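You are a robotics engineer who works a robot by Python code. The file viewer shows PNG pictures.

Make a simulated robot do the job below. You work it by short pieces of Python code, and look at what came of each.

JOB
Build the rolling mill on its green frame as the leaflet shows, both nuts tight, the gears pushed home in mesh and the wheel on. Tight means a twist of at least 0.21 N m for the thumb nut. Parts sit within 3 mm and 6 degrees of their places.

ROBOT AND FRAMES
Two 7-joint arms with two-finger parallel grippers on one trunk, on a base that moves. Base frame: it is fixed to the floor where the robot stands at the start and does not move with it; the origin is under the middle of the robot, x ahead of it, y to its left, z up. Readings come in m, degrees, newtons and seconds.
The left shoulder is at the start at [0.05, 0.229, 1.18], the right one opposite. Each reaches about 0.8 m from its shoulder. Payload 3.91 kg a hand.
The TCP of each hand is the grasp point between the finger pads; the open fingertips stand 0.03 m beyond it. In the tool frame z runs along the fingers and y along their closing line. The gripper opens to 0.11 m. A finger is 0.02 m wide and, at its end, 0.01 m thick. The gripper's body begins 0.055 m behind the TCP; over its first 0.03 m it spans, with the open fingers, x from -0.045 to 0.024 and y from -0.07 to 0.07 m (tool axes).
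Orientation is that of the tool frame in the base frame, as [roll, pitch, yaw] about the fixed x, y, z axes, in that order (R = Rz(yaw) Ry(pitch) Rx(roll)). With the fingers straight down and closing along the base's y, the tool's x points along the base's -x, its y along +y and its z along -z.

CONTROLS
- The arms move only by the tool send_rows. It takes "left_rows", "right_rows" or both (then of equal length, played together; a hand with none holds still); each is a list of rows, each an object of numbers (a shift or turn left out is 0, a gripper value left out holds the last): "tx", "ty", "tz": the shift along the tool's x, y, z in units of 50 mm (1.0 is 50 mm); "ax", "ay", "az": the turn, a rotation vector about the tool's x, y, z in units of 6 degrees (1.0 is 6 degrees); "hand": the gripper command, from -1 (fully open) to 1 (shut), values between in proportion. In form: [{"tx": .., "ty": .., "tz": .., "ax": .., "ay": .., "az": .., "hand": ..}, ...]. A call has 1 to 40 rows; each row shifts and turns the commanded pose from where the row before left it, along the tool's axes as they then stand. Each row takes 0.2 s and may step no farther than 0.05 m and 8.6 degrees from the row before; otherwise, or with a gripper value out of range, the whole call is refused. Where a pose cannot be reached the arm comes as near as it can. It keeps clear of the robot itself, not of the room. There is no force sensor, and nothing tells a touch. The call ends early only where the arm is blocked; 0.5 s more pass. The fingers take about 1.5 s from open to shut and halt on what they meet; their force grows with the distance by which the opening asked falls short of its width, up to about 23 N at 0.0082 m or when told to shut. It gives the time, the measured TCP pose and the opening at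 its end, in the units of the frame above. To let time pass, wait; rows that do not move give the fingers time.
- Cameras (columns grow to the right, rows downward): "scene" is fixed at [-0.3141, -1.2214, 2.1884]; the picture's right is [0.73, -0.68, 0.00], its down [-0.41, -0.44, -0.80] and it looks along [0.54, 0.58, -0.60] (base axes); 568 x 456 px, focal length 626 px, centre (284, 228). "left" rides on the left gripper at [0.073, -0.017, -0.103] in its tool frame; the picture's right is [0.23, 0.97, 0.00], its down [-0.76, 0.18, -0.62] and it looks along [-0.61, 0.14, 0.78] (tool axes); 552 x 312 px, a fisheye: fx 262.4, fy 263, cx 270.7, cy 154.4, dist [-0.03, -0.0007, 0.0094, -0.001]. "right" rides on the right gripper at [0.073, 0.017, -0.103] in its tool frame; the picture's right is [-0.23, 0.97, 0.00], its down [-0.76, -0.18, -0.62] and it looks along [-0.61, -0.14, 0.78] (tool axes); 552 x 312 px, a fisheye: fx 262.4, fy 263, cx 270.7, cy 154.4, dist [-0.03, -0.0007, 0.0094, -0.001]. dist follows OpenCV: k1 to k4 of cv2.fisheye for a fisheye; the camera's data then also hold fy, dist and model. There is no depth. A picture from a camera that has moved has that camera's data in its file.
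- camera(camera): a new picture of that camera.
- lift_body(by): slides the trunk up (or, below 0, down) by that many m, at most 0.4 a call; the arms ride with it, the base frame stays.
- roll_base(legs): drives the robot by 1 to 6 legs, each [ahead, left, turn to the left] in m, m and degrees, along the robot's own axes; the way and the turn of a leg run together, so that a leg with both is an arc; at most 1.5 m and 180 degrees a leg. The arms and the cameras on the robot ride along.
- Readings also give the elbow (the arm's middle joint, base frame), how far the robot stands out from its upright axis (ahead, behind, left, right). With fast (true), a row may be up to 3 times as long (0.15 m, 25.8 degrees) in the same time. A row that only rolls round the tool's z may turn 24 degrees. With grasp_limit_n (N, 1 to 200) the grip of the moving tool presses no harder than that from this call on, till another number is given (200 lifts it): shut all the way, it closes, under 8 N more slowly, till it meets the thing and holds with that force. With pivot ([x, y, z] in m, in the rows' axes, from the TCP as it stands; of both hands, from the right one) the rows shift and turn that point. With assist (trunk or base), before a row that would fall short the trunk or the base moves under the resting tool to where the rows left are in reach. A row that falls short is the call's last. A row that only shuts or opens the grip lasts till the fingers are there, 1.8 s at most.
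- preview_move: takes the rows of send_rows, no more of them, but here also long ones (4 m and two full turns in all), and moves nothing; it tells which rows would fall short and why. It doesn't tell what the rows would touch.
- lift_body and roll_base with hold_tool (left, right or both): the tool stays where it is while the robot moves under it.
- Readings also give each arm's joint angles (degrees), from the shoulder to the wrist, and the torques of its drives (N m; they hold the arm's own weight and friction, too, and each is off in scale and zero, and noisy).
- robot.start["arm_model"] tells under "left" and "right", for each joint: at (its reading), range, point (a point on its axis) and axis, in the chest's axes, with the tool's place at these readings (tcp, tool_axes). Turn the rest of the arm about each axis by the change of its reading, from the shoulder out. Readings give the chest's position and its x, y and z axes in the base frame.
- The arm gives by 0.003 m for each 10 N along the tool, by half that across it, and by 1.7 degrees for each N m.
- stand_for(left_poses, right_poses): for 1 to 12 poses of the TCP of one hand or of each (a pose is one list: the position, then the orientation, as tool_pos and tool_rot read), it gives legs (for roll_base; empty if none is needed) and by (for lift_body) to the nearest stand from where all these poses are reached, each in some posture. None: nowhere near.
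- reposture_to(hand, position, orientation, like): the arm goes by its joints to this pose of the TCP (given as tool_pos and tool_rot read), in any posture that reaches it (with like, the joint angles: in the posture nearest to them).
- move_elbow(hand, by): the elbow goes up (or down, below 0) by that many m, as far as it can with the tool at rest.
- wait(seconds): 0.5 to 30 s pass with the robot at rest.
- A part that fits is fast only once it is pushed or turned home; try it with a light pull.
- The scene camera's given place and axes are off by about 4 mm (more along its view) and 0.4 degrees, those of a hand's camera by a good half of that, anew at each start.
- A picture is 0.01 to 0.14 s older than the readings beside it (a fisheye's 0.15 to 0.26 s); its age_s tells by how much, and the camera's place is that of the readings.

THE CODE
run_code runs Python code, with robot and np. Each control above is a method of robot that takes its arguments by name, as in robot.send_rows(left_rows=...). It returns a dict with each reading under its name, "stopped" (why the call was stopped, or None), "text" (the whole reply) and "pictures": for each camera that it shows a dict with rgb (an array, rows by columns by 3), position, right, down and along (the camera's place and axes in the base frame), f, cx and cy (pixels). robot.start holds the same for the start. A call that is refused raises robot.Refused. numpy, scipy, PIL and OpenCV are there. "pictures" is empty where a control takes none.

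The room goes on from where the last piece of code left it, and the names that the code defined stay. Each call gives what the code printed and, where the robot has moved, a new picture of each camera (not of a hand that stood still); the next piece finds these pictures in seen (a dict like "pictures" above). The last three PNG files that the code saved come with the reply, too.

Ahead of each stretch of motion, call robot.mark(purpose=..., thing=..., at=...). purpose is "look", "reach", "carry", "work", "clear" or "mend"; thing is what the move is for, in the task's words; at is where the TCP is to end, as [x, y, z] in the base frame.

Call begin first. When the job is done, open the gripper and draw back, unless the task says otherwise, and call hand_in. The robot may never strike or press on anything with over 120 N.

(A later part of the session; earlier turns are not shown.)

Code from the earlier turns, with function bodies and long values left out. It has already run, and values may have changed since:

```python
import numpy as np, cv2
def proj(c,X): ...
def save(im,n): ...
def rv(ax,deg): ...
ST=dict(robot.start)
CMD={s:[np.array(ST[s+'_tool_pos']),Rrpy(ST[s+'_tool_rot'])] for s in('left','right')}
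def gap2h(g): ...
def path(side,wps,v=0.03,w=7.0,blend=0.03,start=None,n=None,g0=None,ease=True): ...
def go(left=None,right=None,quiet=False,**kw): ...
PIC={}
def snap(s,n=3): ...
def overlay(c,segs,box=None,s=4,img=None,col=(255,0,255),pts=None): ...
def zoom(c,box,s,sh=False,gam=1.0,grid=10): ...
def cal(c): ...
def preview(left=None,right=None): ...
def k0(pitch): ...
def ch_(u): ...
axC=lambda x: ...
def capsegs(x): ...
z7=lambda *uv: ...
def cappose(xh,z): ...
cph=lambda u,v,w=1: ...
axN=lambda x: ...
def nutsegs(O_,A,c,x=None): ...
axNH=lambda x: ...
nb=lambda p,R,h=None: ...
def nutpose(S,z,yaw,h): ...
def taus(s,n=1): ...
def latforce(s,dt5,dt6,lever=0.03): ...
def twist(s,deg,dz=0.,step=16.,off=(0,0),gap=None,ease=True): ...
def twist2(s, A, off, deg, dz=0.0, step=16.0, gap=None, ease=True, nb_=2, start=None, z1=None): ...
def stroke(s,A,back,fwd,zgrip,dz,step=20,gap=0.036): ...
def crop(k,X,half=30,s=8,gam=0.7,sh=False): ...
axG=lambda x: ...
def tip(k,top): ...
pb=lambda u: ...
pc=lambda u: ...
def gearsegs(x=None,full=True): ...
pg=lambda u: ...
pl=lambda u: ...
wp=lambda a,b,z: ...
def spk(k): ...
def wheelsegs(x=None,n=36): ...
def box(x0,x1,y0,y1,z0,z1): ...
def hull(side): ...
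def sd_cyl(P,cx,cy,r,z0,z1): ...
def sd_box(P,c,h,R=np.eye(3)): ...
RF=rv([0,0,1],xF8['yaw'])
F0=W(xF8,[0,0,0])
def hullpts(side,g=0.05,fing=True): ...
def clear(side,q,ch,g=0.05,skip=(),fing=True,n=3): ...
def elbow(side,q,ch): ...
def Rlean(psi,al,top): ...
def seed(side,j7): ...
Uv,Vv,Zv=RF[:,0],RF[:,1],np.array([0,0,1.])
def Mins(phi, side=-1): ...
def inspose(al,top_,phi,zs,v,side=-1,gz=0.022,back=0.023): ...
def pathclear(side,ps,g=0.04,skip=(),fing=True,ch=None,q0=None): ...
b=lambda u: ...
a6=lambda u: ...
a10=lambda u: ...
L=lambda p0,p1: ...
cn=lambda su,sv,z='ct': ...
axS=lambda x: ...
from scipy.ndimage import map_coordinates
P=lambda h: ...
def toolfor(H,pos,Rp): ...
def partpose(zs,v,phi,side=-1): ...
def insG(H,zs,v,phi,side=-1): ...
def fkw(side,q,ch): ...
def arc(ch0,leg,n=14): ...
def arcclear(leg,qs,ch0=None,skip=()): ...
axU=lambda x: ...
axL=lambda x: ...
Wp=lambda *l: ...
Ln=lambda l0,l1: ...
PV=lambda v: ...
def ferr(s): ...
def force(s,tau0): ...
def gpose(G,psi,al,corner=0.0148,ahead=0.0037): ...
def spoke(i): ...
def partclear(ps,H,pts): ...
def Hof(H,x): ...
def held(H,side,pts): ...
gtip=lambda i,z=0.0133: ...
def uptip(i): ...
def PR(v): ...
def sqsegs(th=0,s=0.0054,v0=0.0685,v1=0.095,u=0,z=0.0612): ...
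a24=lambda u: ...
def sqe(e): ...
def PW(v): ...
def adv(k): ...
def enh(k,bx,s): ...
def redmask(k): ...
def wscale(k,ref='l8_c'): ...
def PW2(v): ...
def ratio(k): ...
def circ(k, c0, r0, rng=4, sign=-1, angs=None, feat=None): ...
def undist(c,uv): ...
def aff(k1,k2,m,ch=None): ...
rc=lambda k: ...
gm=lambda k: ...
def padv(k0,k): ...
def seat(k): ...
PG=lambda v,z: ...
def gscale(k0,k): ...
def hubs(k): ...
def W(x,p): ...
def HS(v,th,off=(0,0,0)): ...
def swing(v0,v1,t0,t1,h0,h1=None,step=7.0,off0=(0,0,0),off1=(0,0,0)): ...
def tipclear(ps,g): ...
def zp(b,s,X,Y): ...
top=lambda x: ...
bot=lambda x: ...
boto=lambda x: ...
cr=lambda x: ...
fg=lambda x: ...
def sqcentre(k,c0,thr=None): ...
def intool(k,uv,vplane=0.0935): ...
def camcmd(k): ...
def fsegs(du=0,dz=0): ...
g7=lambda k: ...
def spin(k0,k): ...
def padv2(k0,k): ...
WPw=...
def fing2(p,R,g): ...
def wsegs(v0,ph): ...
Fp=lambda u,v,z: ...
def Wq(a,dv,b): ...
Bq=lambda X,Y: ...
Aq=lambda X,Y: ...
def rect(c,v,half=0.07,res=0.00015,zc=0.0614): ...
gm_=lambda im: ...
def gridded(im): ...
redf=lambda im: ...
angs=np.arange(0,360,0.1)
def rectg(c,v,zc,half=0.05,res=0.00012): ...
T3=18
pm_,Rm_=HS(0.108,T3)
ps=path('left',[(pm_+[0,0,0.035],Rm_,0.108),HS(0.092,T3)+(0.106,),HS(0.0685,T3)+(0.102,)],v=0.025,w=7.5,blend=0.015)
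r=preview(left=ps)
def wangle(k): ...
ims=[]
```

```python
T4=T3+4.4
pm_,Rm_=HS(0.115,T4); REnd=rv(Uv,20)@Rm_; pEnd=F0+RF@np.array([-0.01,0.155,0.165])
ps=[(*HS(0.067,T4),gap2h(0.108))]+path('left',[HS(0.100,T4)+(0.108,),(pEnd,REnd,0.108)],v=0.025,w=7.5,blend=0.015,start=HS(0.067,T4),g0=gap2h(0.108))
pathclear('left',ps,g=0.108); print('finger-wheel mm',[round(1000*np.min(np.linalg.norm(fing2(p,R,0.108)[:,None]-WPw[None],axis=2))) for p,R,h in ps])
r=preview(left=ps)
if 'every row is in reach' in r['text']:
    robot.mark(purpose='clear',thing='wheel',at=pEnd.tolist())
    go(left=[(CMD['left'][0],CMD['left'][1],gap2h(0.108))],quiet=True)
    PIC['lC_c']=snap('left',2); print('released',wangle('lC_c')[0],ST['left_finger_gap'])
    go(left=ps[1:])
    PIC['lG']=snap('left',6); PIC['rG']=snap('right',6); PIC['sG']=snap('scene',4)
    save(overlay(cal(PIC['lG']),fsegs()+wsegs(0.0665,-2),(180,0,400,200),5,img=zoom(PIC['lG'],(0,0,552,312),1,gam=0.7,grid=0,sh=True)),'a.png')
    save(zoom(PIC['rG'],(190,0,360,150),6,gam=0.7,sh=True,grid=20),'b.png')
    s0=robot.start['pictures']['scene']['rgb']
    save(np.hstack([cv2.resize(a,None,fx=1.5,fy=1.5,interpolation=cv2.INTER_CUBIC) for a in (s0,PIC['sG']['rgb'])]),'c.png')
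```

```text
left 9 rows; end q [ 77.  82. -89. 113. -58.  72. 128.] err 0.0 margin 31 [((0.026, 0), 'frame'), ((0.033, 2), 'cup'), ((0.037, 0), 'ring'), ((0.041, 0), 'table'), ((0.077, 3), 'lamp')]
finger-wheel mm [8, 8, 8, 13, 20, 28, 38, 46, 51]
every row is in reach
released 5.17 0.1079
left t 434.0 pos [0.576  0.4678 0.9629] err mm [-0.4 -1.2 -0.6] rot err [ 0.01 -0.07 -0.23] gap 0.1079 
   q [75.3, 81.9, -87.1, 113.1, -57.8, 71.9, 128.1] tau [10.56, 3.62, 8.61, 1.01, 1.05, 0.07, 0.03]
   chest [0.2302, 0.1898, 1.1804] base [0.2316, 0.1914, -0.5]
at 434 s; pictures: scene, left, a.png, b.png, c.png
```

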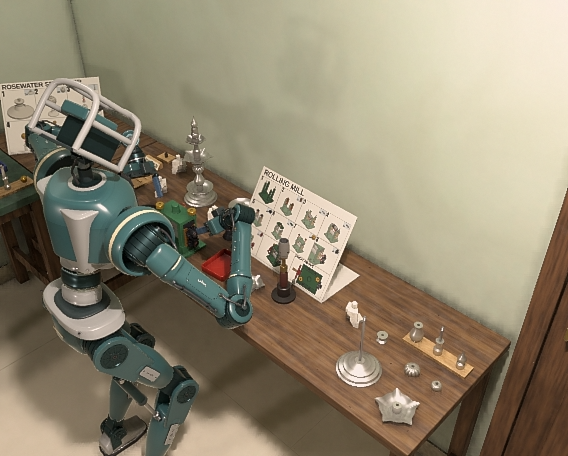

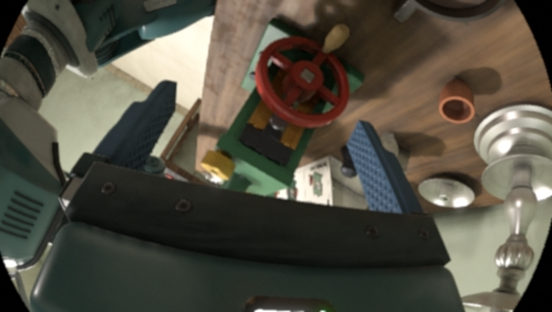

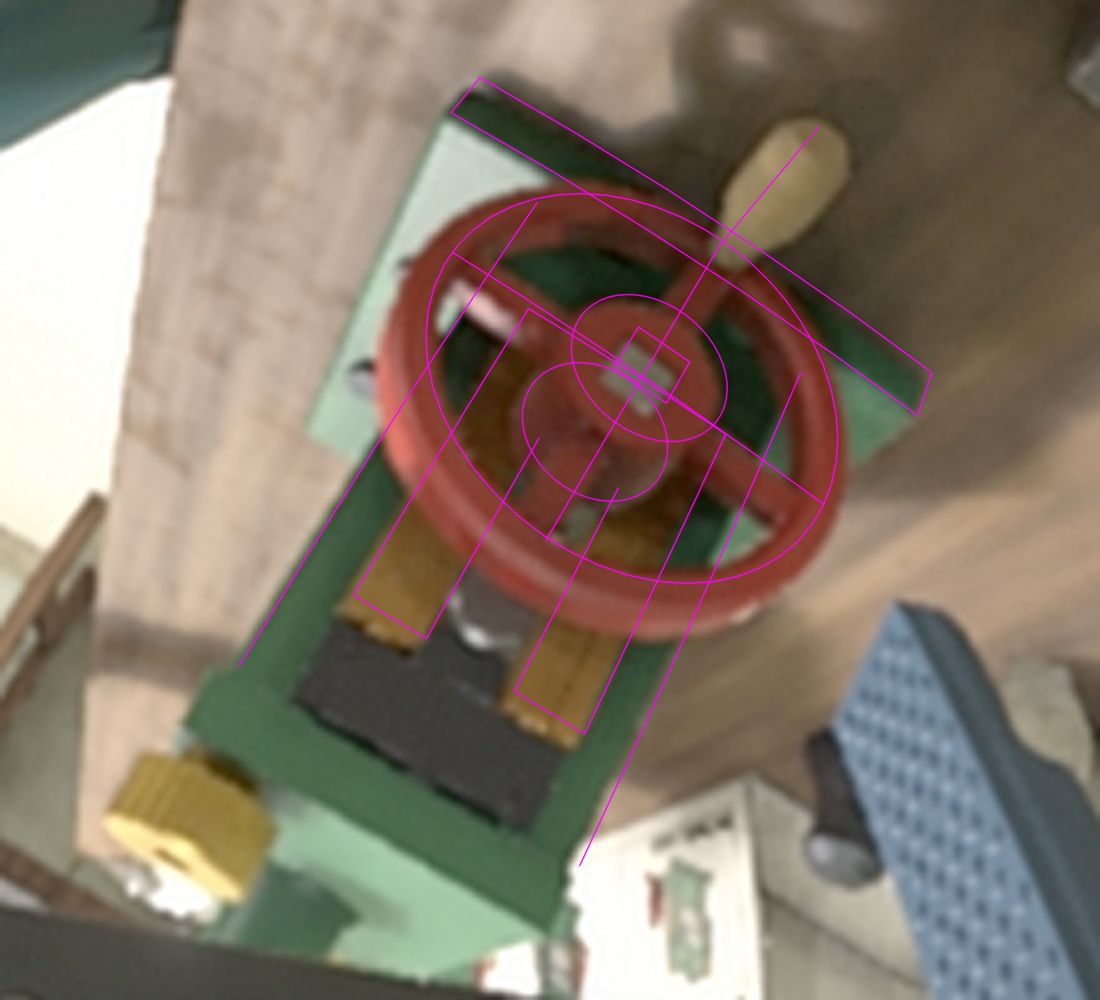

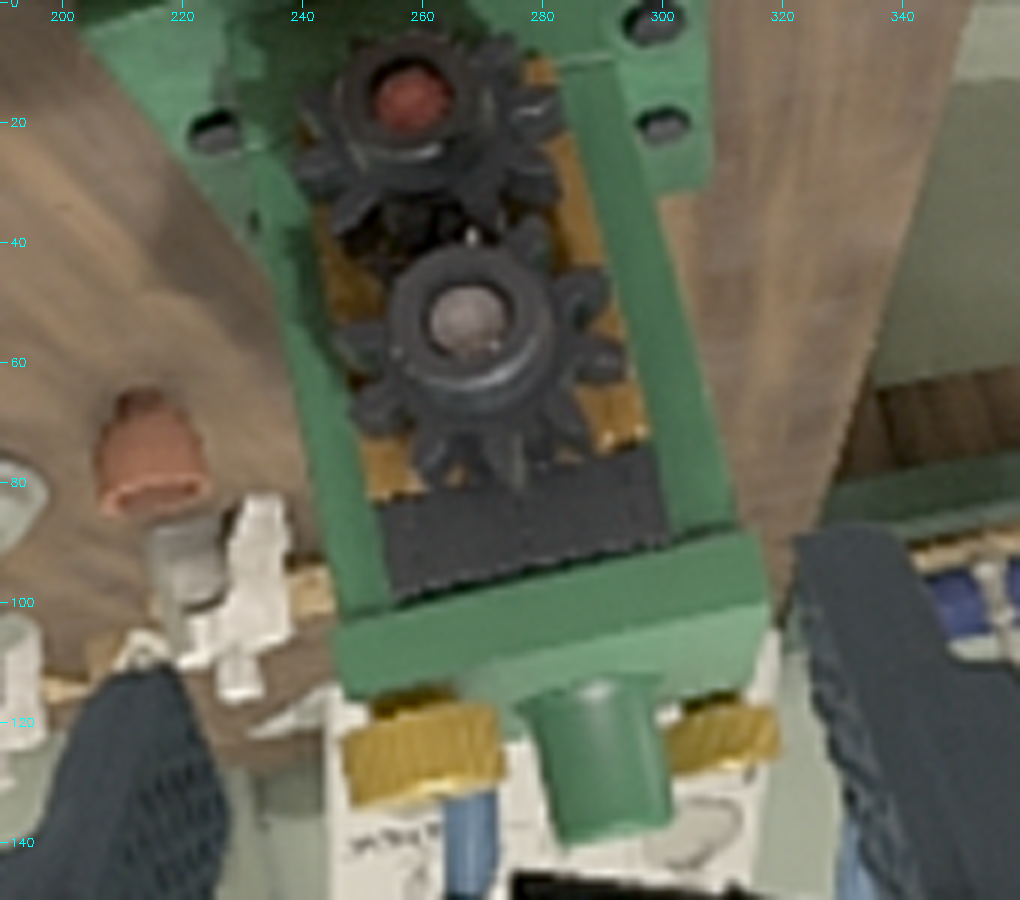

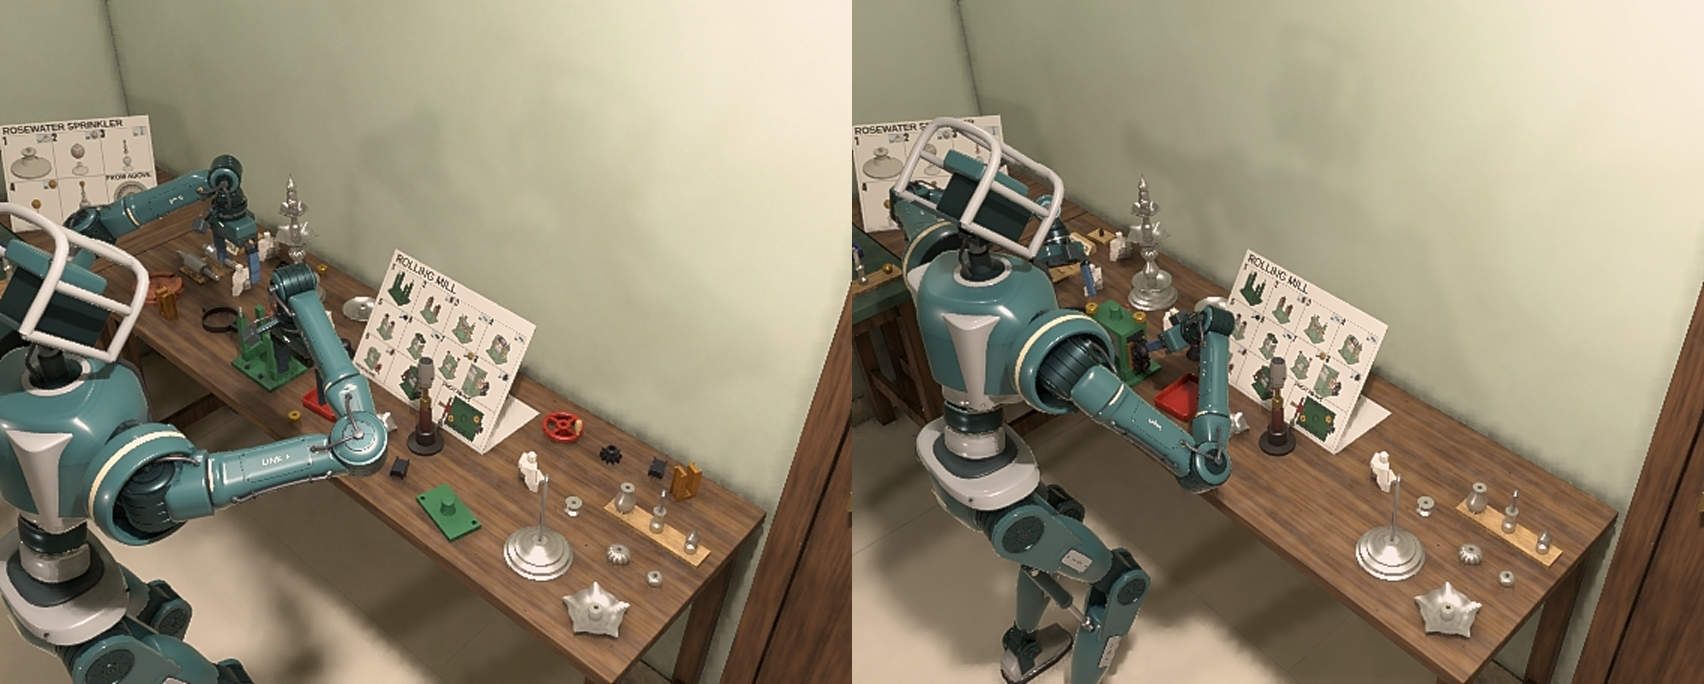

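```python
def edgeline(F_,xs_,y0,y1,sign,horiz=True):
    pts=[]
    for x_ in xs_:
        a=int(y0(x_)); b=int(y1(x_)); p=(F_[a:b,x_-3:x_+4].mean(1) if horiz else F_[x_-3:x_+4,a:b].mean(0)); g_=sign*np.gradient(cv2.GaussianBlur(p.reshape(-1,1),(0,0),2).ravel())
        w=np.clip(g_-0.5*g_.max(),0,None); pts.append((x_,a+(w*np.arange(len(w))).sum()/w.sum()))
    pts=np.array(pts); k_=np.polyfit(pts[:,0],pts[:,1],1); return round(float(np.degrees(np.arctan(k_[0]))),2),round(float(np.std(pts[:,1]-np.polyval(k_,pts[:,0]))),1)
def rect0(k,c0):
    c=cal(PIC[k]); s_=sqcentre(k,c0)[0] if k!='lG' else np.array(c0)
    d=undist(c,[s_])[0]; D=d[0]*c['right']+d[1]*c['down']+d[2]*c['along']; t=(0.0925-(c['position']-F0)@Vv)/(D@Vv); X=RF.T@(c['position']+t*D-F0)
    c=dict(c); c['position']=c['position']-RF@np.array([X[0],0,X[2]-0.0614]); return rect(c,0.0885),rect(c,0.0661)
ims=[]
for k,c0 in [('lC_a',(269,120)),('lC_c',(269,120)),('lB_g',(274,118)),('lG',(307.6,75.4))]:
    A_,B_=rect0(k,c0); Ra=redf(A_); Ra=np.clip(Ra,0.0,0.3); xs_=list(range(262,350,6))+list(range(584,672,6)); sl=0.095
    hb=edgeline(Ra,xs_,lambda x:466+sl*(x-466)+5,lambda x:466+sl*(x-466)+55,-1)
    yel=(B_[...,1].astype(float)-B_[...,2])/(B_.astype(float).sum(2)+20); bra=(B_[...,0].astype(float)-B_[...,1])/(B_.astype(float).sum(2)+20)
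    ys_=list(range(270,345,6))+list(range(590,660,6))
    va=edgeline(Ra,ys_,lambda y:466-sl*(y-466)-55,lambda y:466-sl*(y-466)-5,1,False); vb=edgeline(Ra,ys_,lambda y:466-sl*(y-466)+5,lambda y:466-sl*(y-466)+55,-1,False)
    print(k,'spoke bottom edge',hb,'vertical edges',va,vb); ims.append(cv2.resize(gridded(A_),None,fx=0.75,fy=0.75))
save(np.vstack([np.hstack(ims[:2]),np.hstack(ims[2:])]),'a.png')
```

```text
lC_a spoke bottom edge (6.08, 4.4) vertical edges (-5.34, 1.7) (-5.51, 1.8)
lC_c spoke bottom edge (5.48, 4.5) vertical edges (-4.58, 1.5) (-4.71, 2.5)
lB_g spoke bottom edge (5.7, 3.5) vertical edges (-5.5, 2.9) (-5.14, 0.7)
code222:5: RuntimeWarning: invalid value encountered in scalar divide
  w=np.clip(g_-0.5*g_.max(),0,None); pts.append((x_,a+(w*np.arange(len(w))).sum()/w.sum()))
lG spoke bottom edge (5.8, 3.0) vertical edges (-5.84, 5.8) (nan, nan)
at 434 s; pictures: a.png
```

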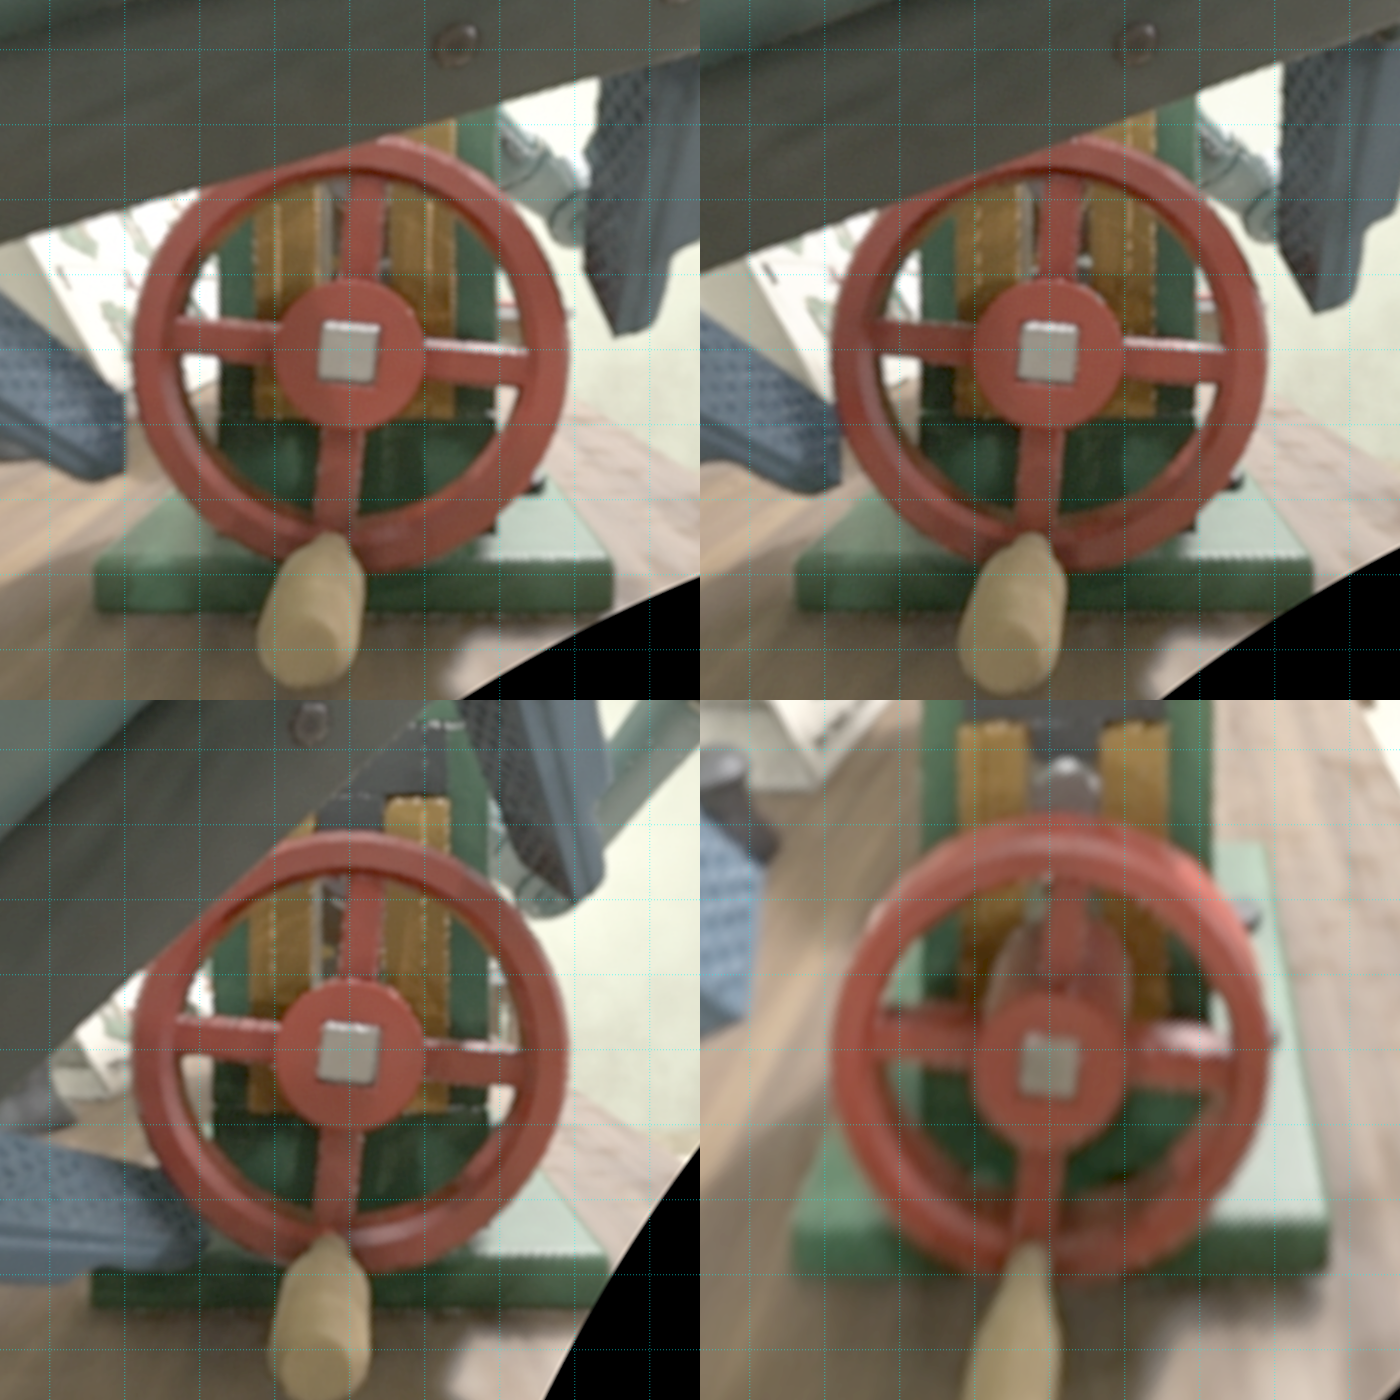

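Request:
hand_in()

```text
Handed in.
```

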